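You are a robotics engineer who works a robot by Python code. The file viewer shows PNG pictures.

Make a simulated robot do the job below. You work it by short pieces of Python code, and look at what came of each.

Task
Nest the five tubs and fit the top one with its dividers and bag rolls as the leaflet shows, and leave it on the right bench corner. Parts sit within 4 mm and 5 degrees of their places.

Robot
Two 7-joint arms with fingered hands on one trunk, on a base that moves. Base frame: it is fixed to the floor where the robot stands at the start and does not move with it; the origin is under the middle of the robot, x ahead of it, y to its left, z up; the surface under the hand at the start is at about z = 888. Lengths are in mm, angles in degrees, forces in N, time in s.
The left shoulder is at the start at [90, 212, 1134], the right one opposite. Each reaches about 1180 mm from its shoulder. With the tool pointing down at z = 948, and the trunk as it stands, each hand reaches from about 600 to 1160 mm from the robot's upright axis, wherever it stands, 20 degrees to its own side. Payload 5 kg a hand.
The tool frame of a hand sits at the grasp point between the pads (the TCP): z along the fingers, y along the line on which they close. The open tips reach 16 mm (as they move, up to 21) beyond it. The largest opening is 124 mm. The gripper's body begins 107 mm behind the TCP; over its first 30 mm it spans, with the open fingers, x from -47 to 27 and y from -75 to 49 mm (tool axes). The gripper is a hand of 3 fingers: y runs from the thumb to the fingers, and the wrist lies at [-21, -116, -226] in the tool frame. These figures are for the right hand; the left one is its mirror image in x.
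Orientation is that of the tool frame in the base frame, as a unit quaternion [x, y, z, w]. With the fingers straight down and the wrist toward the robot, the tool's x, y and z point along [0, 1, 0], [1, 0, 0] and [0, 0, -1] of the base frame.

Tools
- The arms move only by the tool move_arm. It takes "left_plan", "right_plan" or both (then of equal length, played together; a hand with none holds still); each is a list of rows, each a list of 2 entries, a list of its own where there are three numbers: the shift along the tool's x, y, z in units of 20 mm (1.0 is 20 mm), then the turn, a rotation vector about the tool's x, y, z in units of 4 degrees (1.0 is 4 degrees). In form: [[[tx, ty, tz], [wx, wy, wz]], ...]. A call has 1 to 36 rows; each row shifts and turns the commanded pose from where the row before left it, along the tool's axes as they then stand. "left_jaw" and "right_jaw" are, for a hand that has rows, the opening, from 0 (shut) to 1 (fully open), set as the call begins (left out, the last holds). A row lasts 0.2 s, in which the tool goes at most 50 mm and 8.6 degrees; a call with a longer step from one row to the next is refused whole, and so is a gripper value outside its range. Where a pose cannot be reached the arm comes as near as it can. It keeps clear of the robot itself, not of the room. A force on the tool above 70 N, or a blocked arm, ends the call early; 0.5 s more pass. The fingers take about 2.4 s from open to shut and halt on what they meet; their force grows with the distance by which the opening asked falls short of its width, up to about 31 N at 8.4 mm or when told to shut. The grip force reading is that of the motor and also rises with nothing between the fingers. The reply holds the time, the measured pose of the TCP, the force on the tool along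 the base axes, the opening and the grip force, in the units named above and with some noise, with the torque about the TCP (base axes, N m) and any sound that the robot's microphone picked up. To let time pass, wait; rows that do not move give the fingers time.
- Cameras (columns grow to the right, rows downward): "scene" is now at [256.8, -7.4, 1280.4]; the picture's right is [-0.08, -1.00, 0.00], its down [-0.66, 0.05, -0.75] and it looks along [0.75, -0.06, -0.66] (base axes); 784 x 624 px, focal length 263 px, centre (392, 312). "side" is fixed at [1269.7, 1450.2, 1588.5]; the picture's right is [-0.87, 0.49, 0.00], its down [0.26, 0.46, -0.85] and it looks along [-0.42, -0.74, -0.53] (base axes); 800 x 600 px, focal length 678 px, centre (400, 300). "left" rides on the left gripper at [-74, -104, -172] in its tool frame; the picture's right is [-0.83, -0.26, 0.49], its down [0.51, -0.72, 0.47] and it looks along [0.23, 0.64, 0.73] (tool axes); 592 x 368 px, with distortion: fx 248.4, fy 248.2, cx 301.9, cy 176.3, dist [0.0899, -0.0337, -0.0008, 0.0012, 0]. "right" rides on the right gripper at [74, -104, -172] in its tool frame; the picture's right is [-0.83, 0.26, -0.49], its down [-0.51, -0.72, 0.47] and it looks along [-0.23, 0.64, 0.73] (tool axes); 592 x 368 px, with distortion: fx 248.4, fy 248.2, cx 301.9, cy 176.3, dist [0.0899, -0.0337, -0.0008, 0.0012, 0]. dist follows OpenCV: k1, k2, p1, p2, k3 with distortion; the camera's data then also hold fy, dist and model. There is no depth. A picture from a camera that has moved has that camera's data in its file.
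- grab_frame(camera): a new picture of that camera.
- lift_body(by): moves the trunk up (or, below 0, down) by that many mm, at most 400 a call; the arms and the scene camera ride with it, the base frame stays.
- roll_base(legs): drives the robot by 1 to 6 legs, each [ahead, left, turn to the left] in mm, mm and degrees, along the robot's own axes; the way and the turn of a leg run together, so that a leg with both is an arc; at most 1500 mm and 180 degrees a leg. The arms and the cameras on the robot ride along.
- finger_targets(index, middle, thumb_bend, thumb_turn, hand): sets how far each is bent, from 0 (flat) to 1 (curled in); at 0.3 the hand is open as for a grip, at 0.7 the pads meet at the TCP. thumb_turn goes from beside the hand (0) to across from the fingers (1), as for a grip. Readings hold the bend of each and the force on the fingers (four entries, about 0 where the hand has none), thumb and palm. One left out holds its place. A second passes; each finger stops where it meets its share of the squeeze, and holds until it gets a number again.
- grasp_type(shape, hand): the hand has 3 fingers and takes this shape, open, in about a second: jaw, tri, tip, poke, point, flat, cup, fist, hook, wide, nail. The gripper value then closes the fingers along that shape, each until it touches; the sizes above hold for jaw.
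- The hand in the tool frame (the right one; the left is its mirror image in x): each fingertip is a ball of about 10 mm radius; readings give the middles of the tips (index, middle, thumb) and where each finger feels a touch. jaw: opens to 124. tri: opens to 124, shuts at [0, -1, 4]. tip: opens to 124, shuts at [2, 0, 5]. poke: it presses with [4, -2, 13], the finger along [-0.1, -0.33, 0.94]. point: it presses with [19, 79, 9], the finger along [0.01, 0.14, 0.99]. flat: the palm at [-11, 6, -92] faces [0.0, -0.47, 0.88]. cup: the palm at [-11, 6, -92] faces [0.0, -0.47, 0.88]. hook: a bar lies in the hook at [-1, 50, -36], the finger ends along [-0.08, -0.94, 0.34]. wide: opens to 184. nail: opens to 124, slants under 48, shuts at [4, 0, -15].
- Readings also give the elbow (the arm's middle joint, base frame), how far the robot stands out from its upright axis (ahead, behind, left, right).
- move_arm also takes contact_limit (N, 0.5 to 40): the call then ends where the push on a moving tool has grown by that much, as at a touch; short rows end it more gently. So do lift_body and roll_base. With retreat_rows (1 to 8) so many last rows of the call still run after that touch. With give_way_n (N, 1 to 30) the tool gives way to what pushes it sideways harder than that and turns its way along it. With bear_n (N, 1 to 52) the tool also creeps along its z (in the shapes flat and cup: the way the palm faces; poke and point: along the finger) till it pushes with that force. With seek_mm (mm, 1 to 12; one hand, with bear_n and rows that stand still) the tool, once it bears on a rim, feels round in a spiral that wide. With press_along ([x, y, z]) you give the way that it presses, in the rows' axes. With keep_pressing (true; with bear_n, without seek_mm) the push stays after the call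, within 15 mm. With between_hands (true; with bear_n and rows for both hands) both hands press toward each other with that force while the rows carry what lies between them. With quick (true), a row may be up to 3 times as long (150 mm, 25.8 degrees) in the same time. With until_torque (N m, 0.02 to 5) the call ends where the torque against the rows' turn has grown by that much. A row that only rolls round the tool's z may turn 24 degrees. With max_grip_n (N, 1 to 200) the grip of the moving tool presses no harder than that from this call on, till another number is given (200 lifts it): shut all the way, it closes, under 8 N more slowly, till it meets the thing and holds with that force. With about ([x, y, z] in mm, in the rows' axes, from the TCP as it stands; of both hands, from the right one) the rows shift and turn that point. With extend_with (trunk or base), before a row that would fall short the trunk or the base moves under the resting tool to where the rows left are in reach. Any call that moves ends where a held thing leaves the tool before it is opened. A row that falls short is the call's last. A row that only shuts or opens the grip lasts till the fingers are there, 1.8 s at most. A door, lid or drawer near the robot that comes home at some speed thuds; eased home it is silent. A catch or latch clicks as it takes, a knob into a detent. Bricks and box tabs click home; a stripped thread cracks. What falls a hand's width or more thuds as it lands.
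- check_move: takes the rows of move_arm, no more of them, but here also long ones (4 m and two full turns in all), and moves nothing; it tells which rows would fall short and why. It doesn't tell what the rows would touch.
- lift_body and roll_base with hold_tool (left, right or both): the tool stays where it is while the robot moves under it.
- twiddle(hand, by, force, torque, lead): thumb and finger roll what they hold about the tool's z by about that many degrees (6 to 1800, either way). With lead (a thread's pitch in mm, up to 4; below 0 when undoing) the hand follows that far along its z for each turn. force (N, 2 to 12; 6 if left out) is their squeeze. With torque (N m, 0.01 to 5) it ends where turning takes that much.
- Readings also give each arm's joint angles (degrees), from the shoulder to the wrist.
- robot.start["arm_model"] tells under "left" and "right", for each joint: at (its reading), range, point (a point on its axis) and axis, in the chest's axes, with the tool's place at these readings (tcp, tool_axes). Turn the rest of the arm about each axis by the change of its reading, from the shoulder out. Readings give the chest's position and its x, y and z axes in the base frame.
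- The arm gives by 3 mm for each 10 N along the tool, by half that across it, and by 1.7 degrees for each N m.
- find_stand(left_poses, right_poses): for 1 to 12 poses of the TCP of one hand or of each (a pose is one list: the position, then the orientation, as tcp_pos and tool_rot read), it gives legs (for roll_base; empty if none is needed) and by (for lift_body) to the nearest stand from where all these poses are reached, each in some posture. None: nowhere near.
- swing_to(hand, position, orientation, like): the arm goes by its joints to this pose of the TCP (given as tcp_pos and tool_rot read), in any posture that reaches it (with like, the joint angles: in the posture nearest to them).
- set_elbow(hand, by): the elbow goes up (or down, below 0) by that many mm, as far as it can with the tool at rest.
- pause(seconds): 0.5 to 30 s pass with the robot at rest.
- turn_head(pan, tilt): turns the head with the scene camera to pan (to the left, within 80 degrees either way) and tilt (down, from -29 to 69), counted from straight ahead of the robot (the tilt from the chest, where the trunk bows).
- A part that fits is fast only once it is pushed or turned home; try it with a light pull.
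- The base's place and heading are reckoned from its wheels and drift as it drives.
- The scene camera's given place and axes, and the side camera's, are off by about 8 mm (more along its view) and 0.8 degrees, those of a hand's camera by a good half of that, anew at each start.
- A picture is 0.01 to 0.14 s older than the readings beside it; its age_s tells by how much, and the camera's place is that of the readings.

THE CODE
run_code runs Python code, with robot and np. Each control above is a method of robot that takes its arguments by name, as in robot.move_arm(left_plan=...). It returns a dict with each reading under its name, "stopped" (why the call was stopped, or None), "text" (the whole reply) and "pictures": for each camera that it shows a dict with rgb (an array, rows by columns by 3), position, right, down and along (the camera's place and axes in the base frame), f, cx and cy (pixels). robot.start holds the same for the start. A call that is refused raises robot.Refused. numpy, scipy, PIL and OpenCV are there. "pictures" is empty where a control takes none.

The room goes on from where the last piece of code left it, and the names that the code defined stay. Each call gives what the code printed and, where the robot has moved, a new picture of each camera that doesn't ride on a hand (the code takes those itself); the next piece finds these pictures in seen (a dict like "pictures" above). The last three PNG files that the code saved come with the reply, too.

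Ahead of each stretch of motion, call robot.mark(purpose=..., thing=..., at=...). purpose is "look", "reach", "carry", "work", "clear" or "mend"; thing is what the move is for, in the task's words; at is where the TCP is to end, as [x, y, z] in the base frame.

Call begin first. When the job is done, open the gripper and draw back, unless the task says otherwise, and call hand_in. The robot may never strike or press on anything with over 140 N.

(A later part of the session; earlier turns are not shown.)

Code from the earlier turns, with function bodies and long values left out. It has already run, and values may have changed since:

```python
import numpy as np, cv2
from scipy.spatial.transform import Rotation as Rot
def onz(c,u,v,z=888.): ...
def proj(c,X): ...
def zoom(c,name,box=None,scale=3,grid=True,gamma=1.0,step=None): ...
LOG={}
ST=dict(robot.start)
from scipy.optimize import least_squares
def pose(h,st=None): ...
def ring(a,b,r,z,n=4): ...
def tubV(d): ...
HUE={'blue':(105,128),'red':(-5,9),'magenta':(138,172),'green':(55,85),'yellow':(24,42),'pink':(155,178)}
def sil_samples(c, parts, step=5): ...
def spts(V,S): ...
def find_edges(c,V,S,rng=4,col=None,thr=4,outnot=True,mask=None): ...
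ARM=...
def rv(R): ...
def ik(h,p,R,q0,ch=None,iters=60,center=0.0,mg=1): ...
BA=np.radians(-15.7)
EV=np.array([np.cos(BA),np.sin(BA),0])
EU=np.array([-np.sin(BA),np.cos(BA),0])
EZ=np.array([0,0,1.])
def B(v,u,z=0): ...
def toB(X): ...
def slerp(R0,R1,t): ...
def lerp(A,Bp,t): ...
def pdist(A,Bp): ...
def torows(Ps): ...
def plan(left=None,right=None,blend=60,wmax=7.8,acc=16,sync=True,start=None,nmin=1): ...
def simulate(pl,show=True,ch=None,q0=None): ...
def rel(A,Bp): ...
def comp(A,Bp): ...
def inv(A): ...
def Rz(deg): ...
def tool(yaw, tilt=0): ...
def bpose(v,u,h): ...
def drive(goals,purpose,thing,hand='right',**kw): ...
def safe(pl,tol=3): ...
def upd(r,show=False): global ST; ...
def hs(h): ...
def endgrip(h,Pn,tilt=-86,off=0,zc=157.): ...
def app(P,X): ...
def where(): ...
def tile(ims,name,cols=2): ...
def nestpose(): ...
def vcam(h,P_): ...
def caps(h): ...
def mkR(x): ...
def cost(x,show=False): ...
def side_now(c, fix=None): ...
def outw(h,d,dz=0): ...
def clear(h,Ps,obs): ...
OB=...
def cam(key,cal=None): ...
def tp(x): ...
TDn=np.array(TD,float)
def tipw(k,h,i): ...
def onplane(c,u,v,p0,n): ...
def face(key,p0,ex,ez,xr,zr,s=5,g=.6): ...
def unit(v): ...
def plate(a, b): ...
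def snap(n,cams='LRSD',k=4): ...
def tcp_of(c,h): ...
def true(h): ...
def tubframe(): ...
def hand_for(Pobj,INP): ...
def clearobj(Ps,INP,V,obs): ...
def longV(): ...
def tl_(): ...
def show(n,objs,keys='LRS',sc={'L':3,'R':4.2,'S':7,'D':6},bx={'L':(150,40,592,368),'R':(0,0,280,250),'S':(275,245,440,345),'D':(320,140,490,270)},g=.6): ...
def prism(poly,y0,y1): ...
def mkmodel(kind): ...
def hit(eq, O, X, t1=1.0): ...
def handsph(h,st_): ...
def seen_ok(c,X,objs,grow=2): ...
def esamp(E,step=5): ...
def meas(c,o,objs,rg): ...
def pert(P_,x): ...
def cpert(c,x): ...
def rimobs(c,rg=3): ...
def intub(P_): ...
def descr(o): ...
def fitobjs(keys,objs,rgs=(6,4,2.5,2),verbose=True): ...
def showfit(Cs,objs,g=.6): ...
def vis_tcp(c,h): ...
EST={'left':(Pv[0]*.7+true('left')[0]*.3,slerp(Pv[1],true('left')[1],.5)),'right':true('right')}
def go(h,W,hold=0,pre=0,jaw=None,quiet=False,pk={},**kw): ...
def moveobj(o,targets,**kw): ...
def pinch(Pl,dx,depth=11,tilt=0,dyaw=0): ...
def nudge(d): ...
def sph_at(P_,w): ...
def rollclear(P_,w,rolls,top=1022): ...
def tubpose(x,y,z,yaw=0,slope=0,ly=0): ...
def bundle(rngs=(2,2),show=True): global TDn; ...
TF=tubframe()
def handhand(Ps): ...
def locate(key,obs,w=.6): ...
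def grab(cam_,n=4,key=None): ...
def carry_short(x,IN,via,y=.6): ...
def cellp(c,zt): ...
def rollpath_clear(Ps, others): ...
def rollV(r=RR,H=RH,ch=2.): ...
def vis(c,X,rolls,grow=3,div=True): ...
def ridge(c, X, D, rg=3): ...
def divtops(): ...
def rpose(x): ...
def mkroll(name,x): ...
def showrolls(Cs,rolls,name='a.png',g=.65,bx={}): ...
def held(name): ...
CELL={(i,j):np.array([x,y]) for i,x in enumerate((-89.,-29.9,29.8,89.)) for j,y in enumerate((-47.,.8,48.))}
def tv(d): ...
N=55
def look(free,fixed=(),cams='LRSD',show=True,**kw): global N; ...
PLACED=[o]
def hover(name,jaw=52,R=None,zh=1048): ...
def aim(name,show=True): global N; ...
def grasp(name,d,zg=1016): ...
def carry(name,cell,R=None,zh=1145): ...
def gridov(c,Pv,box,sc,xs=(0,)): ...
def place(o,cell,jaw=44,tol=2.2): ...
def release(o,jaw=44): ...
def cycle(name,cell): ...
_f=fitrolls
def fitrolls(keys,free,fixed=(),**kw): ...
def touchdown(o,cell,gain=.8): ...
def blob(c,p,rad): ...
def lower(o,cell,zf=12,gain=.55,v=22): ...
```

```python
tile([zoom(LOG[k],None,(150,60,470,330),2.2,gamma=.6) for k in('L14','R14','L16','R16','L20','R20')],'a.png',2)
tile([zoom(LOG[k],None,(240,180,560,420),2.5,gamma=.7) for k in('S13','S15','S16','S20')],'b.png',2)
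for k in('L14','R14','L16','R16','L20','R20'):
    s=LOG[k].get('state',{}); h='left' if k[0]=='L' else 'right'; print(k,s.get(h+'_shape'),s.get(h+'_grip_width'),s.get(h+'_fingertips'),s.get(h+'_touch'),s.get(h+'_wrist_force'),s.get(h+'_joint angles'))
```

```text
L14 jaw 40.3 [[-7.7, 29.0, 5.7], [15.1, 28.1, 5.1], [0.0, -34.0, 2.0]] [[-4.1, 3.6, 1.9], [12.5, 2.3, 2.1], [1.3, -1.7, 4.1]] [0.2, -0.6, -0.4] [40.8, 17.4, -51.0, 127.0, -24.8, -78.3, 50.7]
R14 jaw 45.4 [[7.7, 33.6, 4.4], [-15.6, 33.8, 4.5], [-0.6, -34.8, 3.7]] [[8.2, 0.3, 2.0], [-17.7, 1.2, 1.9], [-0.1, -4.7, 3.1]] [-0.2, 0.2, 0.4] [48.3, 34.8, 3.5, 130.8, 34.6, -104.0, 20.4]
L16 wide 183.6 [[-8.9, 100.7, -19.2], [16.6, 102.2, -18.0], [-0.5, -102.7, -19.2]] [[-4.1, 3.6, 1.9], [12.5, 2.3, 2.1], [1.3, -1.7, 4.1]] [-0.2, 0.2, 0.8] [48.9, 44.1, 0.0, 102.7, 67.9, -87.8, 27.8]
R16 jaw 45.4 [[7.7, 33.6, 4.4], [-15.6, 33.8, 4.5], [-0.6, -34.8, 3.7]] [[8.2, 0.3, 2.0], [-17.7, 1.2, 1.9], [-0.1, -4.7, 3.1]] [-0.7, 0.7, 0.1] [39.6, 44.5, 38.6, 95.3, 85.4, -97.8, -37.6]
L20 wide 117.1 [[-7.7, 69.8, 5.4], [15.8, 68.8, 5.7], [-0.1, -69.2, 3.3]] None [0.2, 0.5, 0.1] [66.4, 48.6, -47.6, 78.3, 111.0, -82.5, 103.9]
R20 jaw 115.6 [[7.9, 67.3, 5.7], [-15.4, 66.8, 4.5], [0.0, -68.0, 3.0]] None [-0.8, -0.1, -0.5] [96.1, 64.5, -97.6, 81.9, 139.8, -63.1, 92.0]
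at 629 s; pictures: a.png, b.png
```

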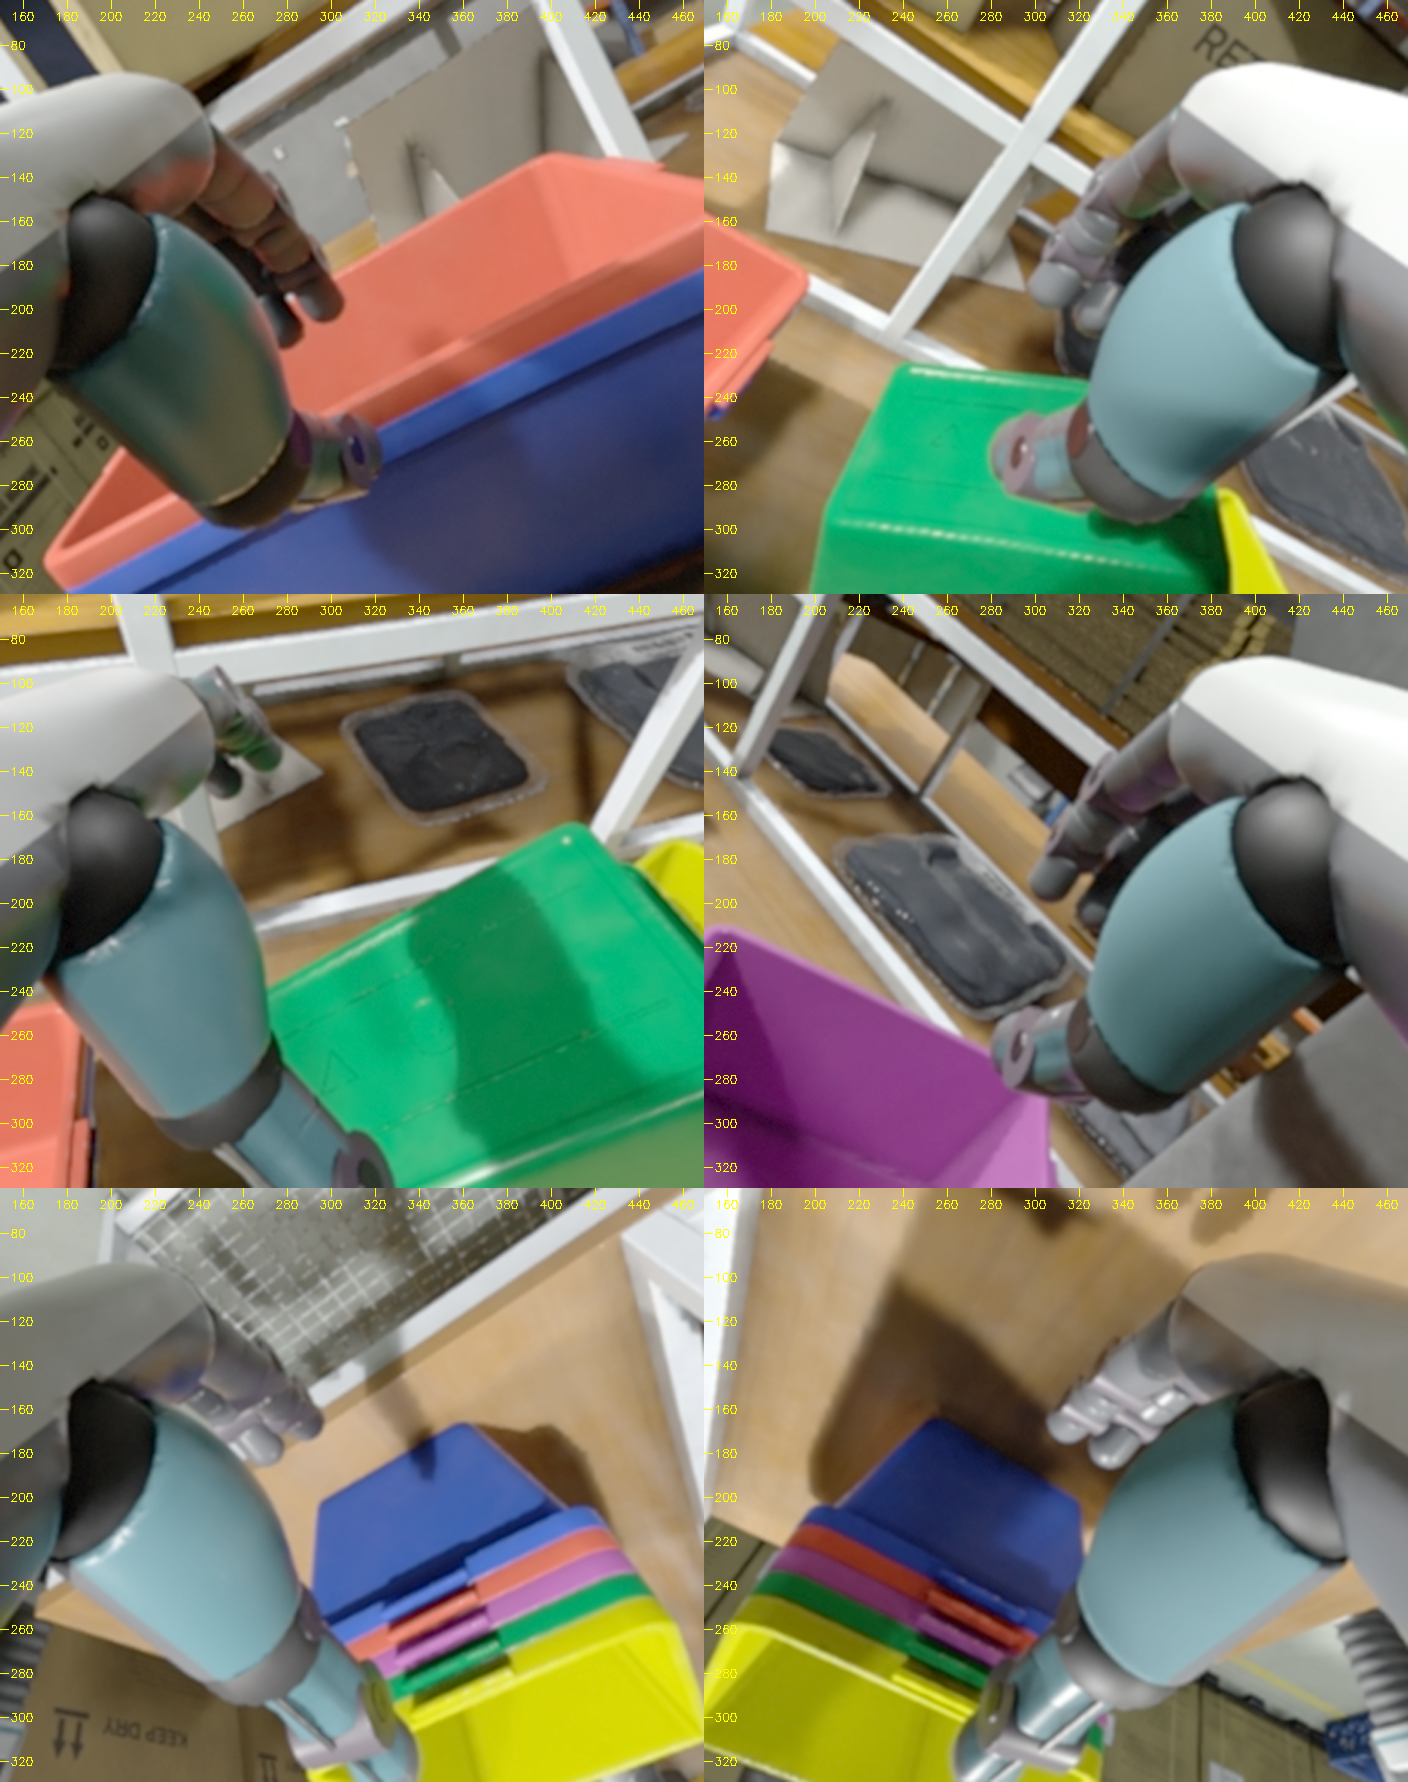

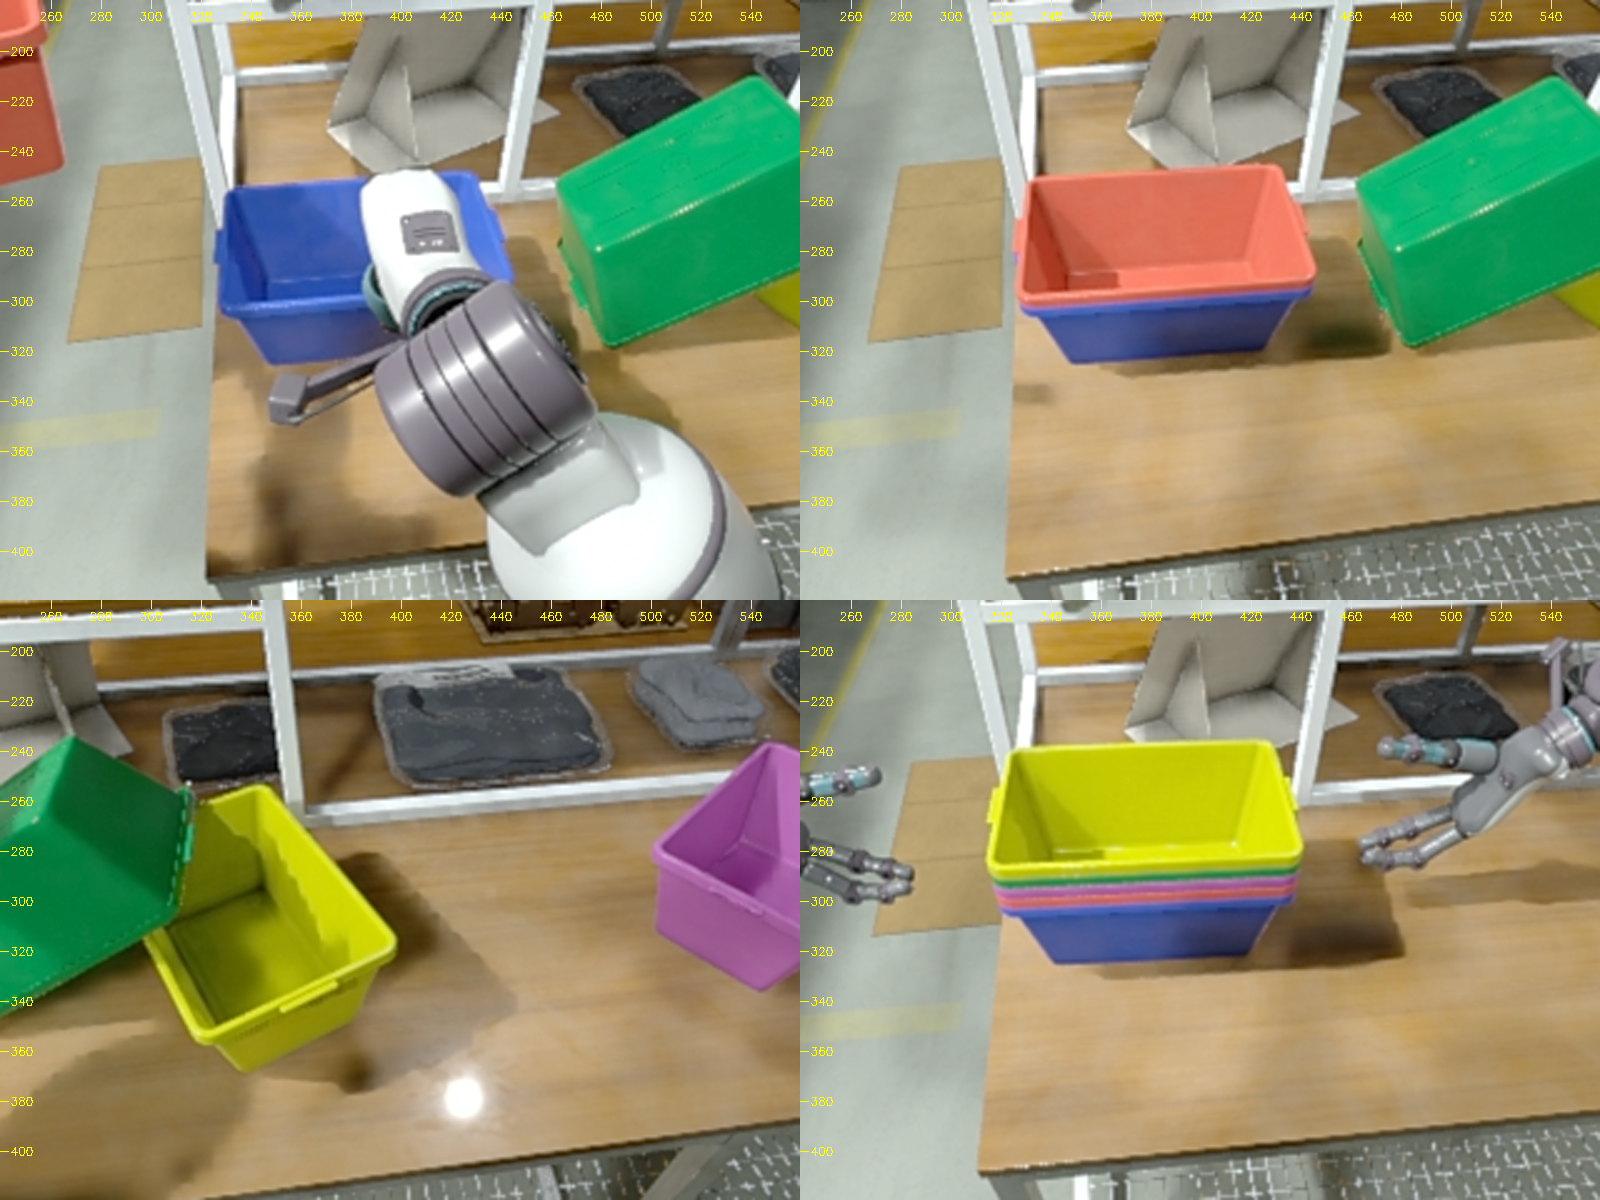

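```python
print(where(),ST['chest position'],ST['trunk travel left (down, up)'])
PN=(app(TF,np.array([[0,0,-54.3]]))[0],TF[1]); print(toB(PN[0]))
rng=np.random.default_rng(0)
def best(h,P_,n=14):
    rg=ARM[h]['rg']; out=[]
    for k in range(n):
        q0=np.array(ST[h+'_joint angles'])+(rng.normal(0,35,7) if k else 0); q,e1,e2=ik(h,P_[0],P_[1],np.clip(q0,rg[:,0]+2,rg[:,1]-2),iters=60,center=.3)
        if e1<1.5 and e2<1: out.append((np.minimum(q-rg[:,0],rg[:,1]-q).min(),q))
    return max(out,key=lambda t:t[0]) if out else (-1,None)
for dv in(0,-60,60):
    for du in(410,200,0,-200,-410):
        s=''
        for h in('left','right'):
            m,q=best(h,endgrip(h,(PN[0]+EU*du+EV*dv,PN[1]),off=-1.5,zc=154),8); s+=f' {h} {m:.0f} {None if q is None else q.round(0)}'
        print(dv,du,s)
```

```text
(np.float64(-497.6), np.float64(996.4), np.float64(-1.1)) [48.2, 538.6, 1348.9] [-527.0, 36.0]
[117.5 992.7 888.3]
0 410  left 26 [ 81.  75. -80.  65. 138. -89.  71.] right 26 [ 113.   18. -121.  102.  121.  -13.  146.]
0 200  left 39 [ 103.   75. -108.   92.  -38.   64.  -95.] right 34 [ 87.  47. -89. 110. 105. -41. 138.]
0 0  left 38 [ 102.   65. -107.  106.  -46.   46.  -76.] right 37 [ 57.  60. -49. 107. 109. -65. 120.]
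0 -200  left 35 [ 84.  48. -85. 109. 105. -44. 136.] right 39 [ 57.  71. -51.  92. 125. -74.  97.]
0 -410  left 27 [ 50.   7. -39. 100.  61. -83. 145.] right 26 [ 79.  73. -76.  64. 136. -89.  73.]
-60 410  left 32 [ -34.  115.    0.   75.   -4.   76. -133.] right 18 [ 48.  11. -45. 111.  59. -79. 154.]
-60 200  left 41 [ 32.  75. -26. 101. 123. -74.  97.] right 25 [ 82.  51. -85. 119.  96. -42. 146.]
-60 0  left 29 [ 81.  71. -84. 115. -59.  49. -67.] right 29 [ 61.  68. -60. 115. 113. -56. 119.]
-60 -200  left 26 [ 101.   50. -108.  118.  -71.   30.  -42.] right 34 [ 56.  80. -56. 101. 130. -67.  94.]
-60 -410  left 35 [ 100.   25. -106.  109.  -93.   26.  -10.] right 33 [ 105.   81. -112.   74.  -35.   82. -112.]
60 410  left 25 [  97.   66. -104.   52.  -33.   90. -114.] right 29 [ 102.   20. -107.   92.  115.  -27.  143.]
60 200  left 46 [ 91.  69. -92.  83. -42.  69. -93.] right 44 [ 93.  43. -95. 100. -64.  41. -52.]
60 0  left 48 [ 90.  60. -90.  96. -51.  54. -74.] right 47 [ 68.  56. -60.  97. 113. -64. 115.]
60 -200  left 45 [ 92.  44. -93.  99. 117. -43. 127.] right 38 [ 70.  66. -62.  83. 126. -75.  95.]
60 -410  left 45 [  99.   22. -102.   91.  -67.   32.  -39.] right 25 [  93.   65.  -96.   51.  -36.   90. -112.]
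at 629 s; pictures: none, as the robot has not moved
```

```python
def eg(h,Pn,x=153.,zc=156.,tilt=-86):
    t,R=Pn; X=R[:,0]*(1 if h=='left' else -1); Rt=tool(np.degrees(np.arctan2(X[1],X[0])),tilt)
    return t+X*x+EZ*zc+Rt[:,0]*(3.7 if h=='right' else -3.7)*.5,Rt
PRE={h:eg(h,PN,153+62,158) for h in('left','right')}
EST['right']=true('right') if False else EST['right']
print([toB(P_[0]).round(1) for P_ in(EST['right'],pose('right'),PRE['left'],PRE['right'])],[round(pdist(EST[h],PRE[h])[1]) for h in PRE])
p,R0=EST['left']; R1=PRE['left'][1]
WL=[(p+EZ*60,R0,24,28),(B(100,1215,1175),slerp(R0,R1,.35),46,70),(B(120,1250,1110),slerp(R0,R1,.8),46,50),(*PRE['left'],30)]
p,R0=EST['right']; R1=PRE['right'][1]
WR=[(B(145,735,1120),slerp(R0,R1,.6),46,60),(*PRE['right'],30)]
pl=plan(left=WL,right=WR,start=EST); print(len(pl['left']))
OB2=dict(nest=((14,833,889),(221,1153,1078)),block=((165,1232,889),(430,1660,925)),bench=((0,0,800),(900,2500,888)),rack=OB['rack'],scale=OB['scale'])
for h in pl: print(h,clear(h,pl[h][4 if h=='left' else 0:],OB2))
print([ (toB(P_[0]).round(0).tolist(),round(pdist(P_,EST['left'])[1])) for P_ in pl['left'][:7]])
qs=simulate(pl)
q0={h:qs[h][-1] for h in qs}
sh={h:[(PRE[h][0]+EU*t,PRE[h][1]) for t in np.linspace(0,395,20)] for h in PRE}; qs2=simulate(sh,q0=q0)
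G0={h:eg(h,PN) for h in PRE}
tr={h:[(PRE[h][0]+EU*395,PRE[h][1])]+[(G0[h][0]+EU*(395-788*t)+EV*37*t+EZ*25,G0[h][1]) for t in np.linspace(0,1,36)] for h in PRE}; qs3=simulate(tr,q0={h:qs2[h][-1] for h in qs2})
print(safe(pl))
```

```text
[array([ 187.5,  751.1, 1142.4]), array([ 187.1,  753.5, 1142. ]), array([ 123.9, 1207.7, 1046.3]), array([ 114.9,  777.7, 1046.3])] [152, 130]
25
left {'nest': 31, 'block': 67, 'bench': 94, 'rack': 283, 'scale': 279}
right {'nest': 32, 'block': 445, 'bench': 94, 'rack': 233, 'scale': 899}
[([70.0, 1083.0, 1064.0], 0), ([70.0, 1083.0, 1077.0], 0), ([70.0, 1083.0, 1101.0], 0), ([72.0, 1093.0, 1125.0], 4), ([76.0, 1111.0, 1135.0], 11), ([81.0, 1130.0, 1142.0], 19), ([85.0, 1148.0, 1149.0], 26)]
left 24 rows err [0. 0.] q end [ 71.  69. -68. 103. 123. -61. 107.] margin [71. 77. 61. 17. 41. 42. 65.] elbow [ 402. 1114. 1242.]
right 24 rows err [0. 0.] q end [ 72.  68. -69. 104. 122. -60. 109.] margin [60. 77. 55. 40. 42. 34. 63.] elbow [  78. -135. 1240.]
left 19 rows err [0. 0.] q end [  61.   70.  -45.   55.  124. -101.   72.] margin [100.  72.  80.  42.  34.  14.  67.] elbow [ 381. 1125. 1231.]
right 19 rows err [0. 0.] q end [ 73.  31. -71. 107.  84. -53. 154.] margin [96. 54. 75. 33. 44. 56. 18.] elbow [ 314.   23. 1130.]
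left 36 rows err [0. 0.] q end [ 70.  21. -61.  97.  81. -62. 151.] margin [100.  44.  86.  37.  37.  21.  21.] elbow [ 530.  777. 1097.]
right 36 rows err [0. 0.] q end [ 62.  66. -42.  61. 120. -98.  82.] margin [95. 47. 76. 34. 42. 17. 13.] elbow [  79. -129. 1215.]
True
at 629 s; pictures: scene, side
```

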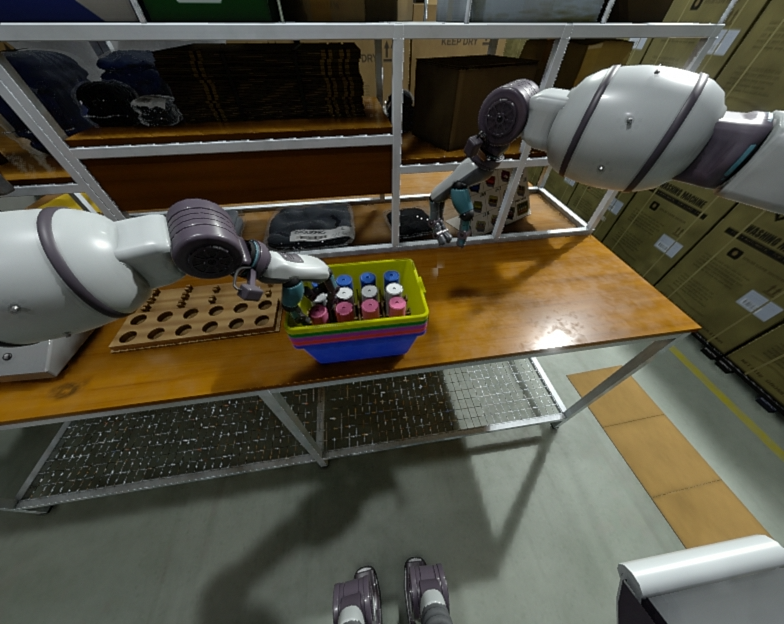

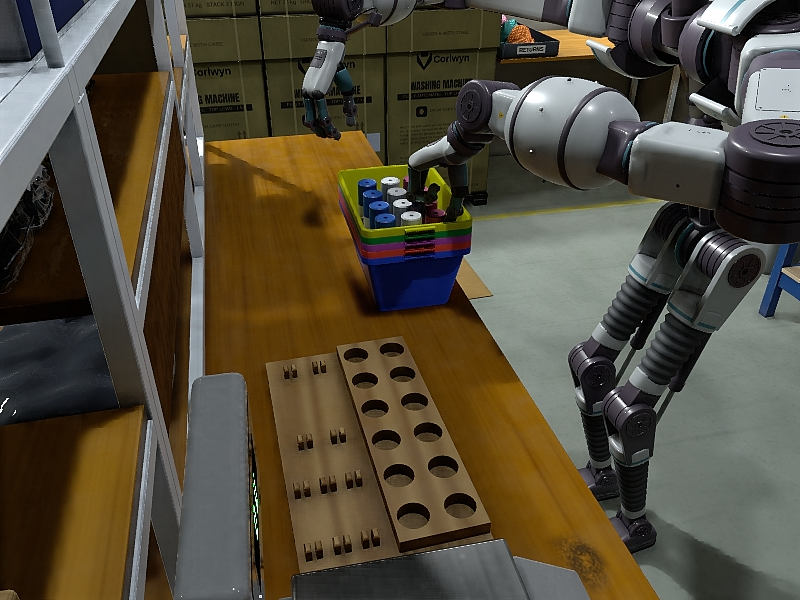

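```python
RFIX={}
def go2(pl,hold=0,pre=0,check=True,**kw):
    if check: safe(pl)
    Z=[[[0,0,0],[0,0,0]]]; rows={h:Z*pre+torows(Ps)+Z*hold for h,Ps in pl.items()}
    r=upd(robot.move_arm(**{h+'_plan':rows[h] for h in rows},**kw))
    ex=[l for l in r['text'].split('\n') if not any(l.startswith(s) for s in('clock','left_','right_','trunk','robot x','stands','chest','head pan','left joints','right joints','stopped in'))]
    if ex: print('|',' '.join(ex))
    RB=Rz(-np.degrees(BA))
    for h in pl:
        EST[h]=pl[h][-1]
        if r['stopped']:
            D=[lerp(a,b,t) for a,b in zip(pl[h][:-1],pl[h][1:]) for t in np.linspace(0,1,40)] or pl[h]; EST[h]=min(D,key=lambda p:np.linalg.norm(p[0]-pose(h)[0]))
        print(h,'est',toB(EST[h][0]).round(1),'read-est',(RB@(pose(h)[0]-EST[h][0])).round(1),np.degrees(RB@rv(pose(h)[1]@EST[h][1].T)).round(1),'F',(RB@ST[h+'_wrist_force']).round(1),'w',ST[h+'_grip_width'],'g',ST[h+'_grip_force'],'q',np.round(ST[h+'_joint angles']))
    return r
p,R0=EST['left']; WL[0]=(p+EZ*70,R0,24,28)
pl=plan(left=WL,right=WR,start=EST)
robot.mark(purpose='reach',thing='nested tubs',at=eg('left',PN)[0].round(0).tolist())
go2(pl,right_jaw=100/124)
upd(robot.grasp_type(shape='jaw',hand='left')); hs('left'); hs('right')
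N+=1; snap(N)
tile([zoom(LOG['L%d'%N],None,None,1.5,gamma=.7),zoom(LOG['R%d'%N],None,None,1.5,gamma=.7),zoom(LOG['S%d'%N],None,(200,190,520,390),2.75,gamma=.7),zoom(LOG['D%d'%N],None,(270,110,570,320),2.7,gamma=.7)],'a.png')
```

```text
left est [ 123.9 1207.7 1046.3] read-est [ 1.1 -0.2  1.7] [ 0.1  0.4 -0.2] F [ 0.8 -0.7  0.4] w 45.8 g 0.1 q [ 90.  70. -92. 103. 131. -56. 102.]
right est [ 114.9  777.7 1046.3] read-est [-1.1  0.8 -2.7] [-0.1  0.2  0.2] F [-0.8 -0.3 -0.3] w 102.7 g 0.1 q [ 96.  69. -99. 104. 132. -52. 102.]
left w 120.8 g 0.0 ff [0.0, 0.1, 0.0, 0.0, 0.1, 0.0] tips [[-7.9, 71.6, 4.2], [15.7, 67.3, 5.6], [0.2, -71.1, 3.5]] touch None F [-0.1, 0.5, -0.4] M [0.0, 0.0, 0.03]
right w 102.7 g 0.1 ff [0.1, 0.0, 0.1, 0.1, 0.0, 0.0] tips [[8.9, 58.9, 5.3], [-16.0, 60.4, 4.8], [0.3, -61.1, 3.2]] touch None F [-0.1, -0.4, 0.0] M [-0.01, 0.01, -0.02]
at 635 s; pictures: scene, side, a.png
```

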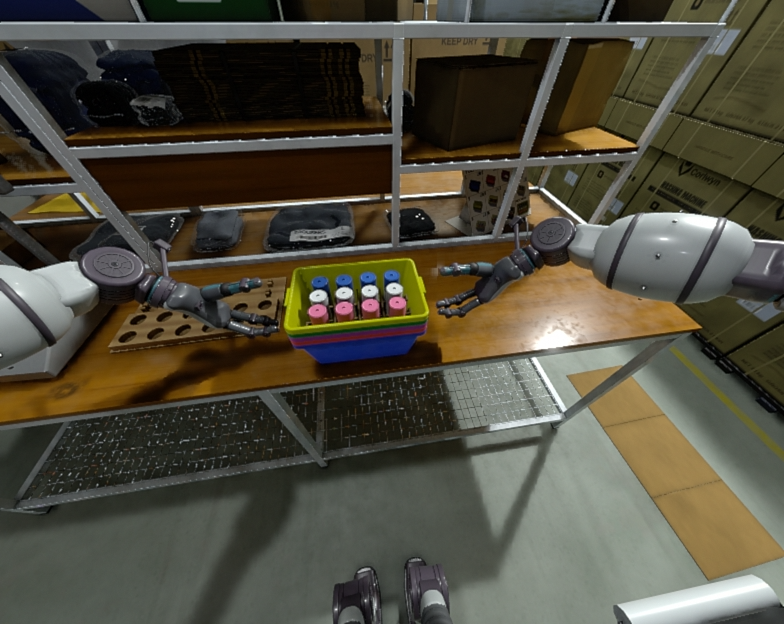

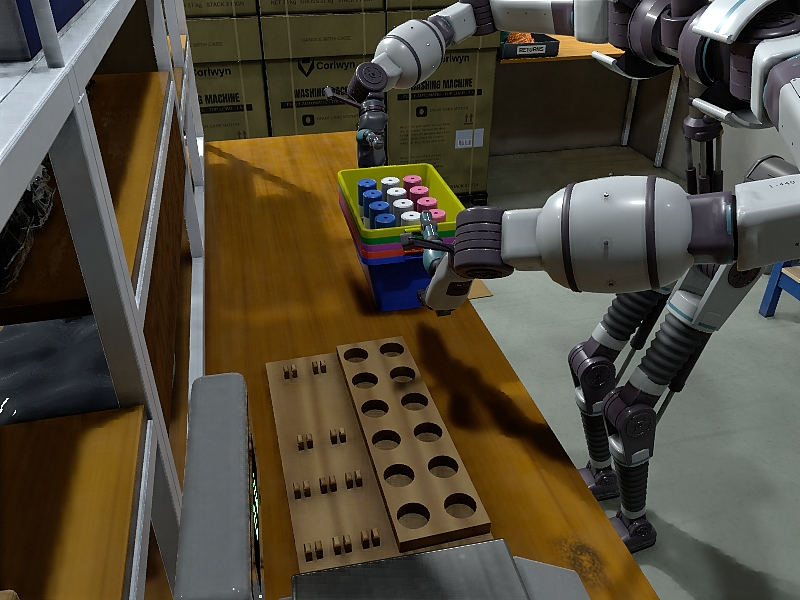

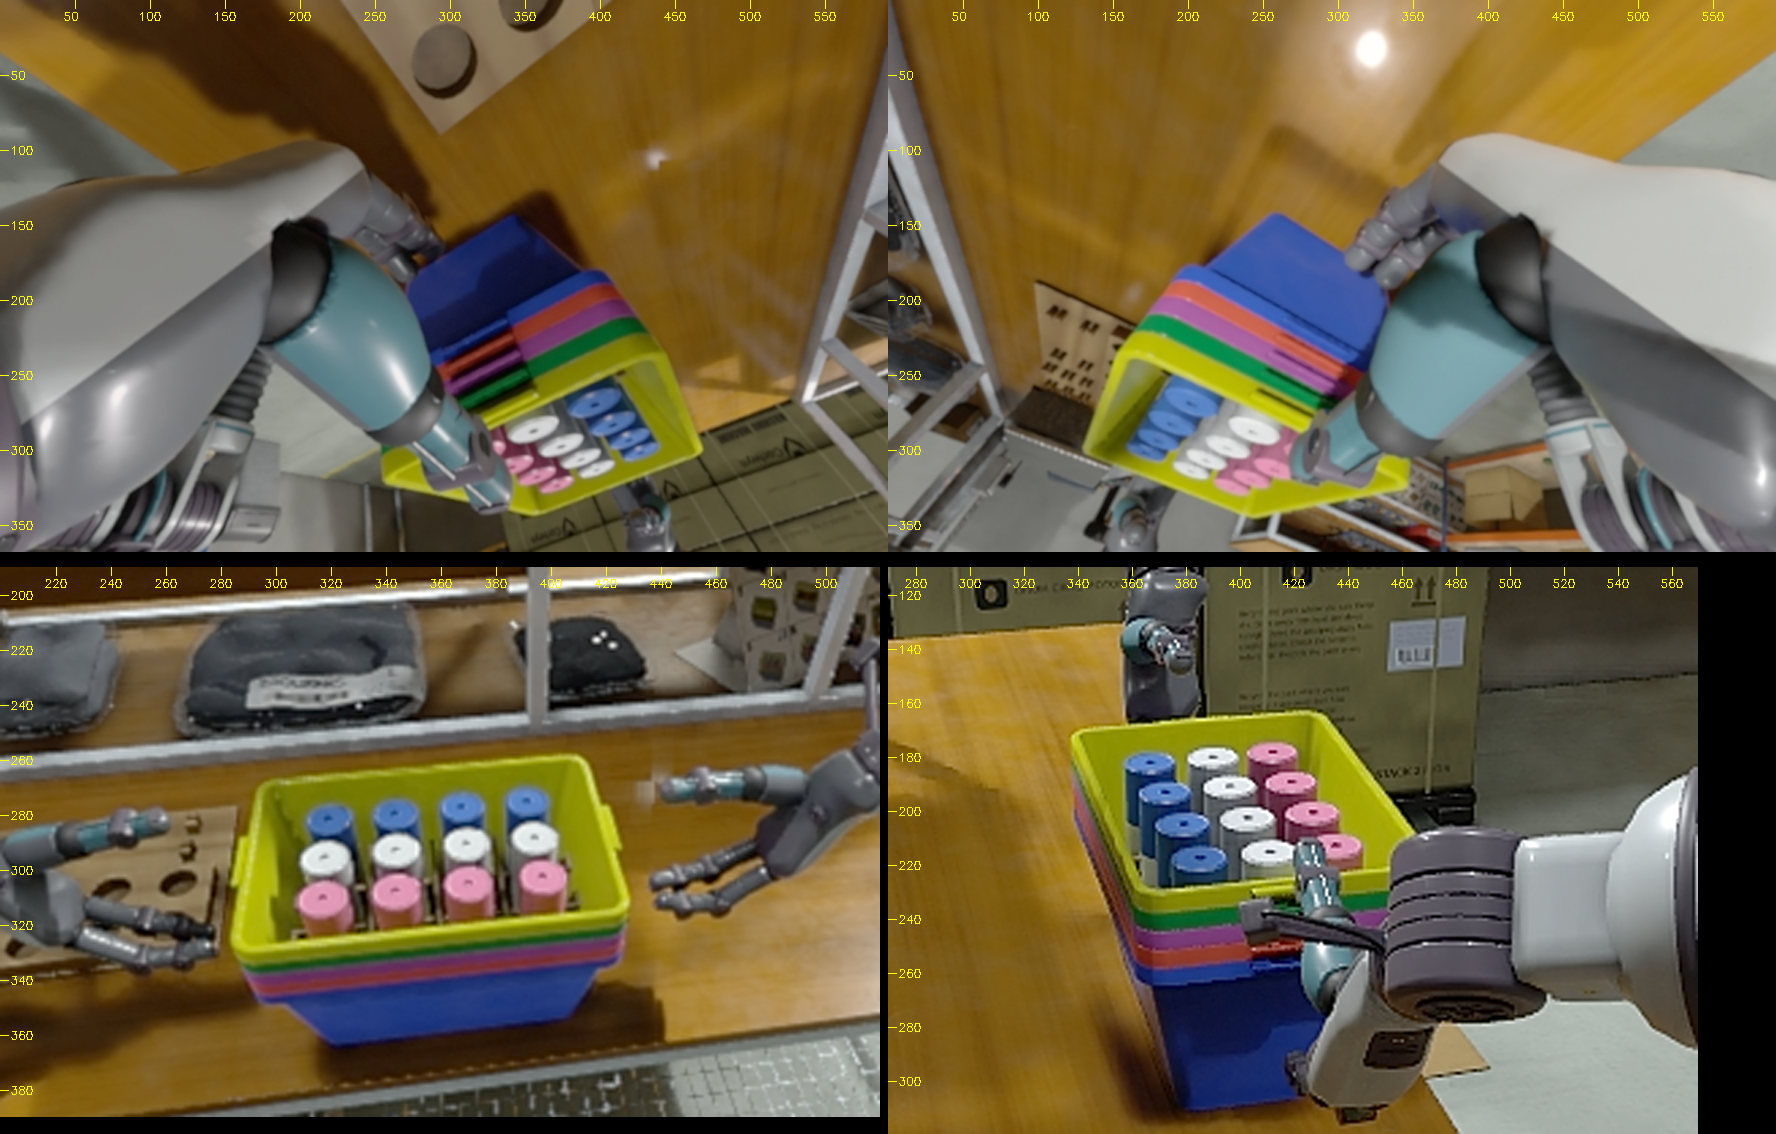

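```python
def holes(Cs,frame,rolls,names=None):
    out={}
    for c in Cs:
        if c['cam'] not in('scene','side'): continue
        rows=[]
        for q in rolls:
            T=app(frame,np.array([[*q['x'][:2],128.]])); d=np.linalg.norm(T[0]-c['position']); b=blob(c,proj(c,T)[0],5*c['f']/d)
            rows.append(app(inv(frame),onz(c,*b,T[0,2])[None])[0][:2] if b is not None else [np.nan]*2)
        out[c['cam']]=np.array(rows)
    return out
for q in PLACED:
    q['x'][:2]+=np.radians(q['x'][3:])*123; q['x'][3:]=0; q['P']=rpose(q['x'])
Cs=_f(['S%d'%N,'D%d'%N],[],PLACED,rgs=(3,2),verbose=False)
H0=holes(Cs,TF,PLACED); NOM=np.array([[x,y] for y in(-47,0,47) for x in(-89.1,-29.7,29.7,89.1)])
print('held fit',(np.array([q['x'][:2] for q in PLACED])-NOM).round(1).tolist())
for k in H0: print(k,(H0[k]-NOM).round(1).tolist())
KEY0=N
drive([bpose(-498,599,-1.1)],'reach','nested tubs',hand='left',hold_tool='both')
print(where(),[(toB(pose(h)[0])-toB(EST[h][0])).round(1) for h in('left','right')],ST['left_joint angles'],ST['right_joint angles'])
N+=1; snap(N)
tile([zoom(LOG['L%d'%N],None,None,1.5,gamma=.7),zoom(LOG['R%d'%N],None,None,1.5,gamma=.7)],'a.png')
```

```text
held fit [[-0.1, -1.3], [-0.2, -0.9], [-0.8, -0.8], [-2.0, -0.4], [-0.0, 0.6], [-0.9, 0.5], [-0.4, -0.3], [0.1, 1.6], [-1.1, 0.1], [1.1, -0.1], [-0.1, 0.3], [-1.8, -0.0]]
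scene [[0.9, -1.4], [0.7, -1.5], [0.4, -0.9], [-0.7, -1.5], [0.3, 0.6], [-0.4, -0.0], [0.1, -0.8], [-0.4, 0.8], [-0.1, -0.8], [1.3, -1.3], [0.7, -0.9], [-1.5, -0.4]]
side [[1.9, -1.6], [nan, nan], [nan, nan], [0.2, -0.4], [nan, nan], [nan, nan], [nan, nan], [2.1, 0.6], [3.0, -0.6], [nan, nan], [2.8, -0.5], [1.7, 0.2]]
legs [[7.2, -397.4, 0.01]]
[] goal [-60.2 153.1 -14.7] got [-56.7, 159.6, -14.3]
(np.float64(-496.1), np.float64(606.1), np.float64(-0.7)) [array([-1.6, 14.2,  1.5]), array([-1.2, 15.8, -2.7])] [87.4, 72.7, -88.5, 53.8, 140.2, -94.6, 65.6] [105.1, 30.1, -111.3, 106.7, 108.2, -23.4, 149.2]
at 644 s; pictures: scene, side, a.png
```

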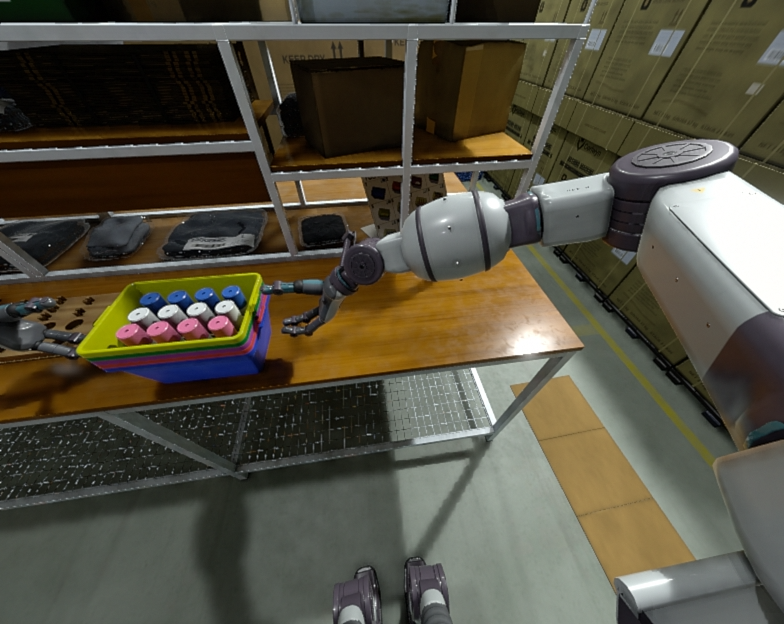

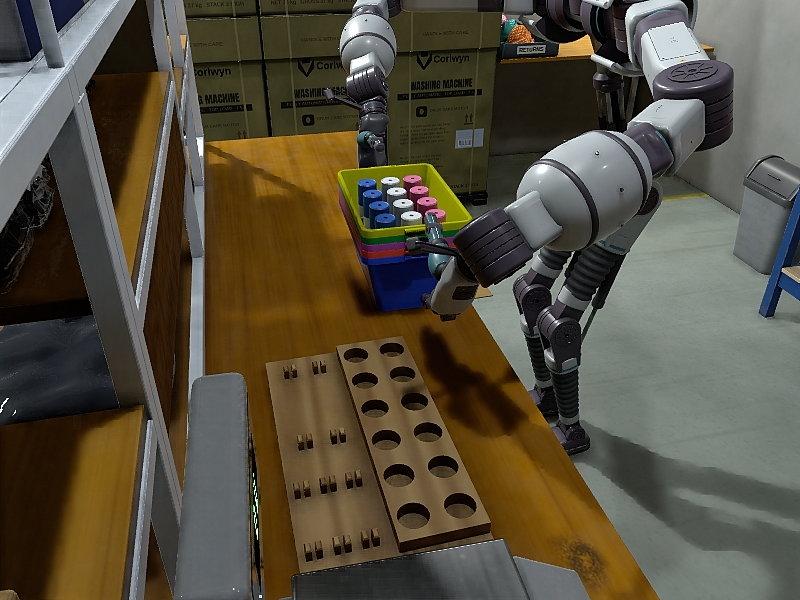

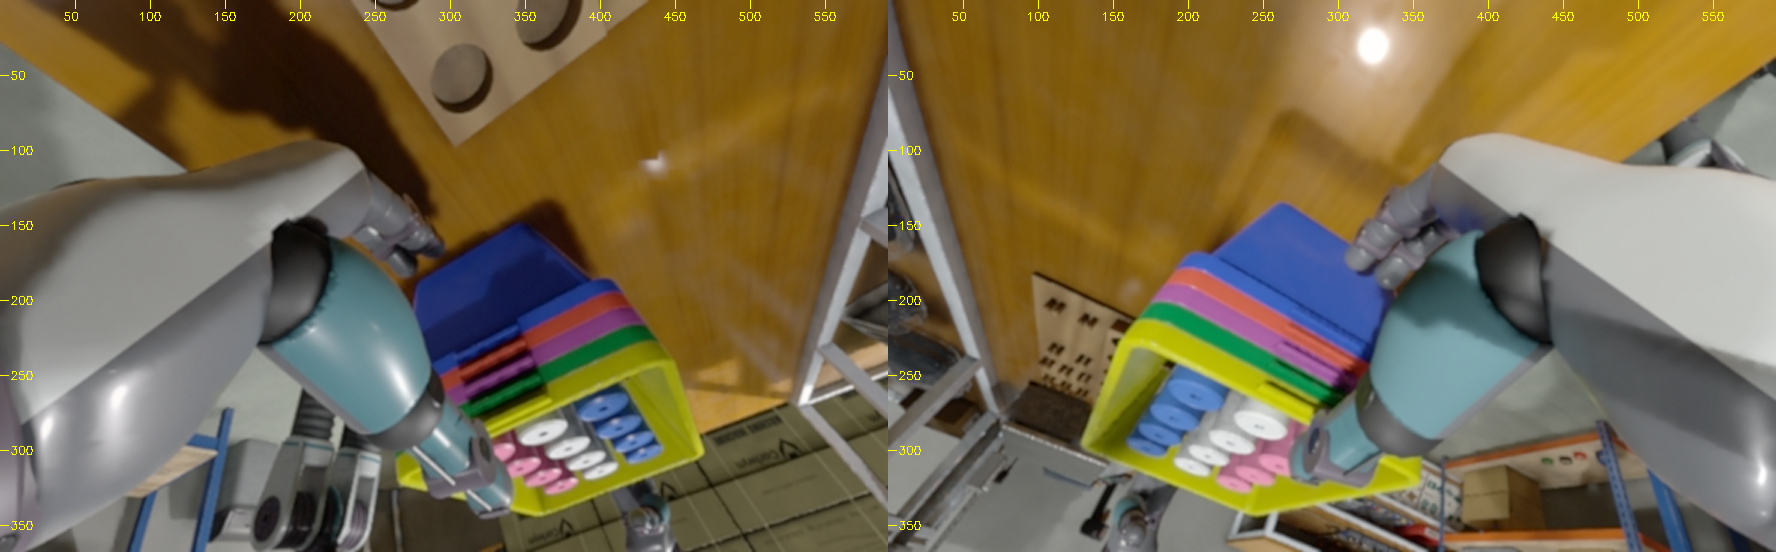

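```python
a0,b0,a1,b1,HH,fl,sk,rr_=TDn; PB=(PN[0],PN[1]); print(HUE)
def handocc(c,X,grow=4):
    O=np.array(c['position']); d=X-O; Ln=np.linalg.norm(d,axis=1); u=d/Ln[:,None]; ok=np.ones(len(X),bool)
    for h in('left','right'):
        C,rr=handsph(h,c['state']); t=np.clip((C-O)@u.T,0,Ln[None]); ok&=(np.linalg.norm(O+t[...,None]*u[None]-C[:,None],axis=2)>rr[:,None]+grow).all(0)
    return ok
BODY=tubV(TDn)[0]; STK=np.vstack([ring(a1+fl,b1+fl,rr_+fl,HH-sk),ring(a1+fl,b1+fl,rr_+fl,HH+53.3),ring(a1+fl-1,b1+fl-1,rr_+fl-1,HH+54.3)])
def nestobs(c,P_,rg):
    out=[]; V=np.vstack([BODY,STK]); Vw=app(P_,V); S=sil_samples(c,[app(P_,BODY),app(P_,STK)],3)
    X=spts(V,S); k=handocc(c,app(P_,X))&~((np.abs(X[:,1])<45)&(X[:,2]>100)); S=S[k]; X=X[k]
    for col,m in(('blue',X[:,2]<HH-3),('yellow',X[:,2]>HH+44)):
        if m.sum(): s,e,n=find_edges(c,Vw,S[m],rg,col); out.append((spts(V,s),e,n))
    O=app(inv(P_),np.array(c['position'])[None])[0]
    for j,col in((1,'red'),(3,'green'),(4,'yellow')):
        z=HH-sk+13.58*j+.1; segs=[]
        for s in(1,-1):
            if O[0]*s>190: segs+=[([s*(a1+fl),-80,z],[s*(a1+fl),-42,z]),([s*(a1+fl),42,z],[s*(a1+fl),80,z])]
            if O[1]*s>160: segs+=[([-130,s*(b1+fl),z],[130,s*(b1+fl),z])]
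        for a,b in segs:
            V2=np.array([a,b],float); n_=int(np.linalg.norm(V2[1]-V2[0])/5); S2=np.c_[np.zeros(n_),np.ones(n_),(np.arange(n_)+.5)/n_]
            S2=S2[handocc(c,app(P_,spts(V2,S2)))]
            if len(S2) and rg<=3: s2,e,n=find_edges(c,app(P_,V2),S2,min(rg,2.5)); out.append((spts(V2,s2),e,n))
    return [np.vstack([o_[i] for o_ in out]) for i in range(3)]
def npose(x): return np.array(x[:3]),Rz(x[5])@Rot.from_rotvec(np.radians([x[3],x[4],0])).as_matrix()
def fitnest(key,x0,rgs=(10,7,5,3,2,2),sig=(30,30,2,.15,.15,3)):
    c=cam(key); x=np.array(x0,float); x0=x.copy(); sig=np.array(sig,float)
    for rg in rgs:
        X,e,n=nestobs(c,npose(x),rg); s=max(.5,rg/5)
        def f(x): r=((proj(c,app(npose(x),X))-e)*n).sum(1)/s; return np.r_[np.sign(r)*np.sqrt(np.log1p(r*r)),(x-x0)/sig]
        x=least_squares(f,x,x_scale=sig,max_nfev=15).x
    r=np.abs(((proj(c,app(npose(x),X))-e)*n).sum(1)); print(key,'n',len(r),'res',np.median(r).round(2),'nest',toB(x[:3]).round(1),x[3:5].round(2),round(x[5]-np.degrees(BA),2)); return x,c,X
XN=np.r_[PN[0],0,0,np.degrees(np.arctan2(PN[1][1,0],PN[1][0,0]))]
def survey(n,x0,cams='LRS',show=True,**kw):
    ims=[]; out={}
    for a in cams:
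        x,c,X=fitnest(a+str(n),x0,**kw); out[a]=x; P_=npose(x)
        if a in'LR':
            h='left' if a=='L' else 'right'; Pv=vis_tcp(c,h); out[h]=rel(P_,Pv); g_=rel(PN,eg(h,PN)); print('  ',h,'in nest',out[h][0].round(1),'turn',np.degrees(rv(out[h][1]@g_[1].T)).round(1))
        uv=proj(c,app(P_,X)); lo=np.maximum(uv.min(0)-25,0).astype(int); hi=np.minimum(uv.max(0)+25,c['rgb'].shape[1::-1]).astype(int); sc=700/(hi-lo).max()
        im=zoom(c,None,(*lo,*hi),sc,gamma=.7)
        for p in (uv-lo+.5)*sc: cv2.circle(im,(int(p[0]*16),int(p[1]*16)),18,(255,255,255),-1,cv2.LINE_AA,4)
        ims.append(im)
    if show: tile(ims,'a.png',3)
    return out
SV0=survey(KEY0,XN,show=False,rgs=(5,3,2,2)); SV=survey(N,XN)
```

```text
{'blue': (105, 128), 'red': (-5, 9), 'magenta': (138, 172), 'green': (55, 85), 'yellow': (27, 40), 'pink': (155, 178)}
L115 n 113 res 0.18 nest [116.3 994.9 888.1] [-0. -0.] 89.02
   left in nest [211.7  -4.6 158.4] turn [ 0.4  0.1 -0.6]
R115 n 139 res 0.21 nest [119.  994.  888.4] [-0.1  0. ] 88.9
   right in nest [-213.1    0.6  156.8] turn [0.3 0.3 0.1]
S115 n 262 res 0.17 nest [116.3 992.6 889.3] [ 0. -0.] 88.95
L116 n 125 res 0.17 nest [117.1 995.1 889.8] [ 0. -0.] 88.93
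   left in nest [225.6  -1.1 158.3] turn [ 0.4  0.1 -0. ]
R116 n 139 res 0.22 nest [117.6 992.8 889. ] [-0.2 -0. ] 88.93
   right in nest [-198.6    0.4  156.7] turn [0.3 0.2 0.7]
S116 n 323 res 0.19 nest [114.9 990.1 890.1] [-0. -0.] 88.86
at 644 s; pictures: none, as the robot has not moved
```

```python
XN=np.mean([SV['L'],SV['R']],0); XN[2:5]=[888.3,0,0]; PN=npose(XN)
for h in('left','right'):
    P_=comp(PN,SV[h]); EST[h]=(P_[0],slerp(P_[1],pose(h)[1],.5))
def egp(h,x,z=156.): return eg(h,PN,x,z)
pl=plan(left=[(*egp('left',170),16)],right=[(*egp('right',170),16)],start=EST,nmin=6)
robot.mark(purpose='reach',thing='nested tubs',at=egp('left',153)[0].round(0).tolist())
go2(pl,left_jaw=76/124,right_jaw=76/124,max_grip_n=20); hs('left'); hs('right')
N+=1; snap(N); SV=survey(N,XN,rgs=(5,3,2,2))
tile([zoom(LOG['L%d'%N],None,(220,100,440,340),3.2,gamma=.55),zoom(LOG['R%d'%N],None,(170,100,390,340),3.2,gamma=.55)],'b.png')
```

```text
left est [ 122.4 1163.9 1044.3] read-est [1.3 2.4 0.6] [-0.1 -0.1  0. ] F [0.6 0.4 0.3] w 76.8 g 0.0 q [ 86.  75. -87.  65. 140. -88.  71.]
right est [ 116.   823.9 1044.3] read-est [ 1.3 -5.3 -0.6] [-0.1  0.1  0.3] F [-0.4  0.7 -0.2] w 75.9 g 0.1 q [ 106.   27. -112.  105.  106.  -22.  153.]
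left w 76.8 g 0.0 ff [0.0, 0.0, 0.0, 0.0, 0.0, 0.1] tips [[-8.2, 47.7, 4.5], [15.3, 47.8, 5.3], [0.1, -49.6, 4.4]] touch None F [0.7, 0.2, 0.3] M [-0.01, -0.01, -0.02]
right w 75.9 g 0.1 ff [0.1, 0.0, 0.1, 0.0, 0.1, 0.0] tips [[9.3, 46.7, 4.8], [-15.6, 46.4, 5.3], [0.6, -47.6, 4.2]] touch None F [-0.2, 0.8, -0.2] M [-0.02, 0.0, 0.03]
L117 n 152 res 0.16 nest [117.  993.7 888.3] [-0.   0.1] 88.86
   left in nest [173.   -1.3 157.1] turn [-0.1 -0.   0.1]
R117 n 154 res 0.31 nest [118.2 993.  888.6] [-0.1  0. ] 88.8
   right in nest [-171.6   -1.9  156. ] turn [0.3 0.1 0.2]
S117 n 310 res 0.18 nest [114.8 989.9 890.1] [0. 0.] 88.83
at 646 s; pictures: scene, side, b.png
```

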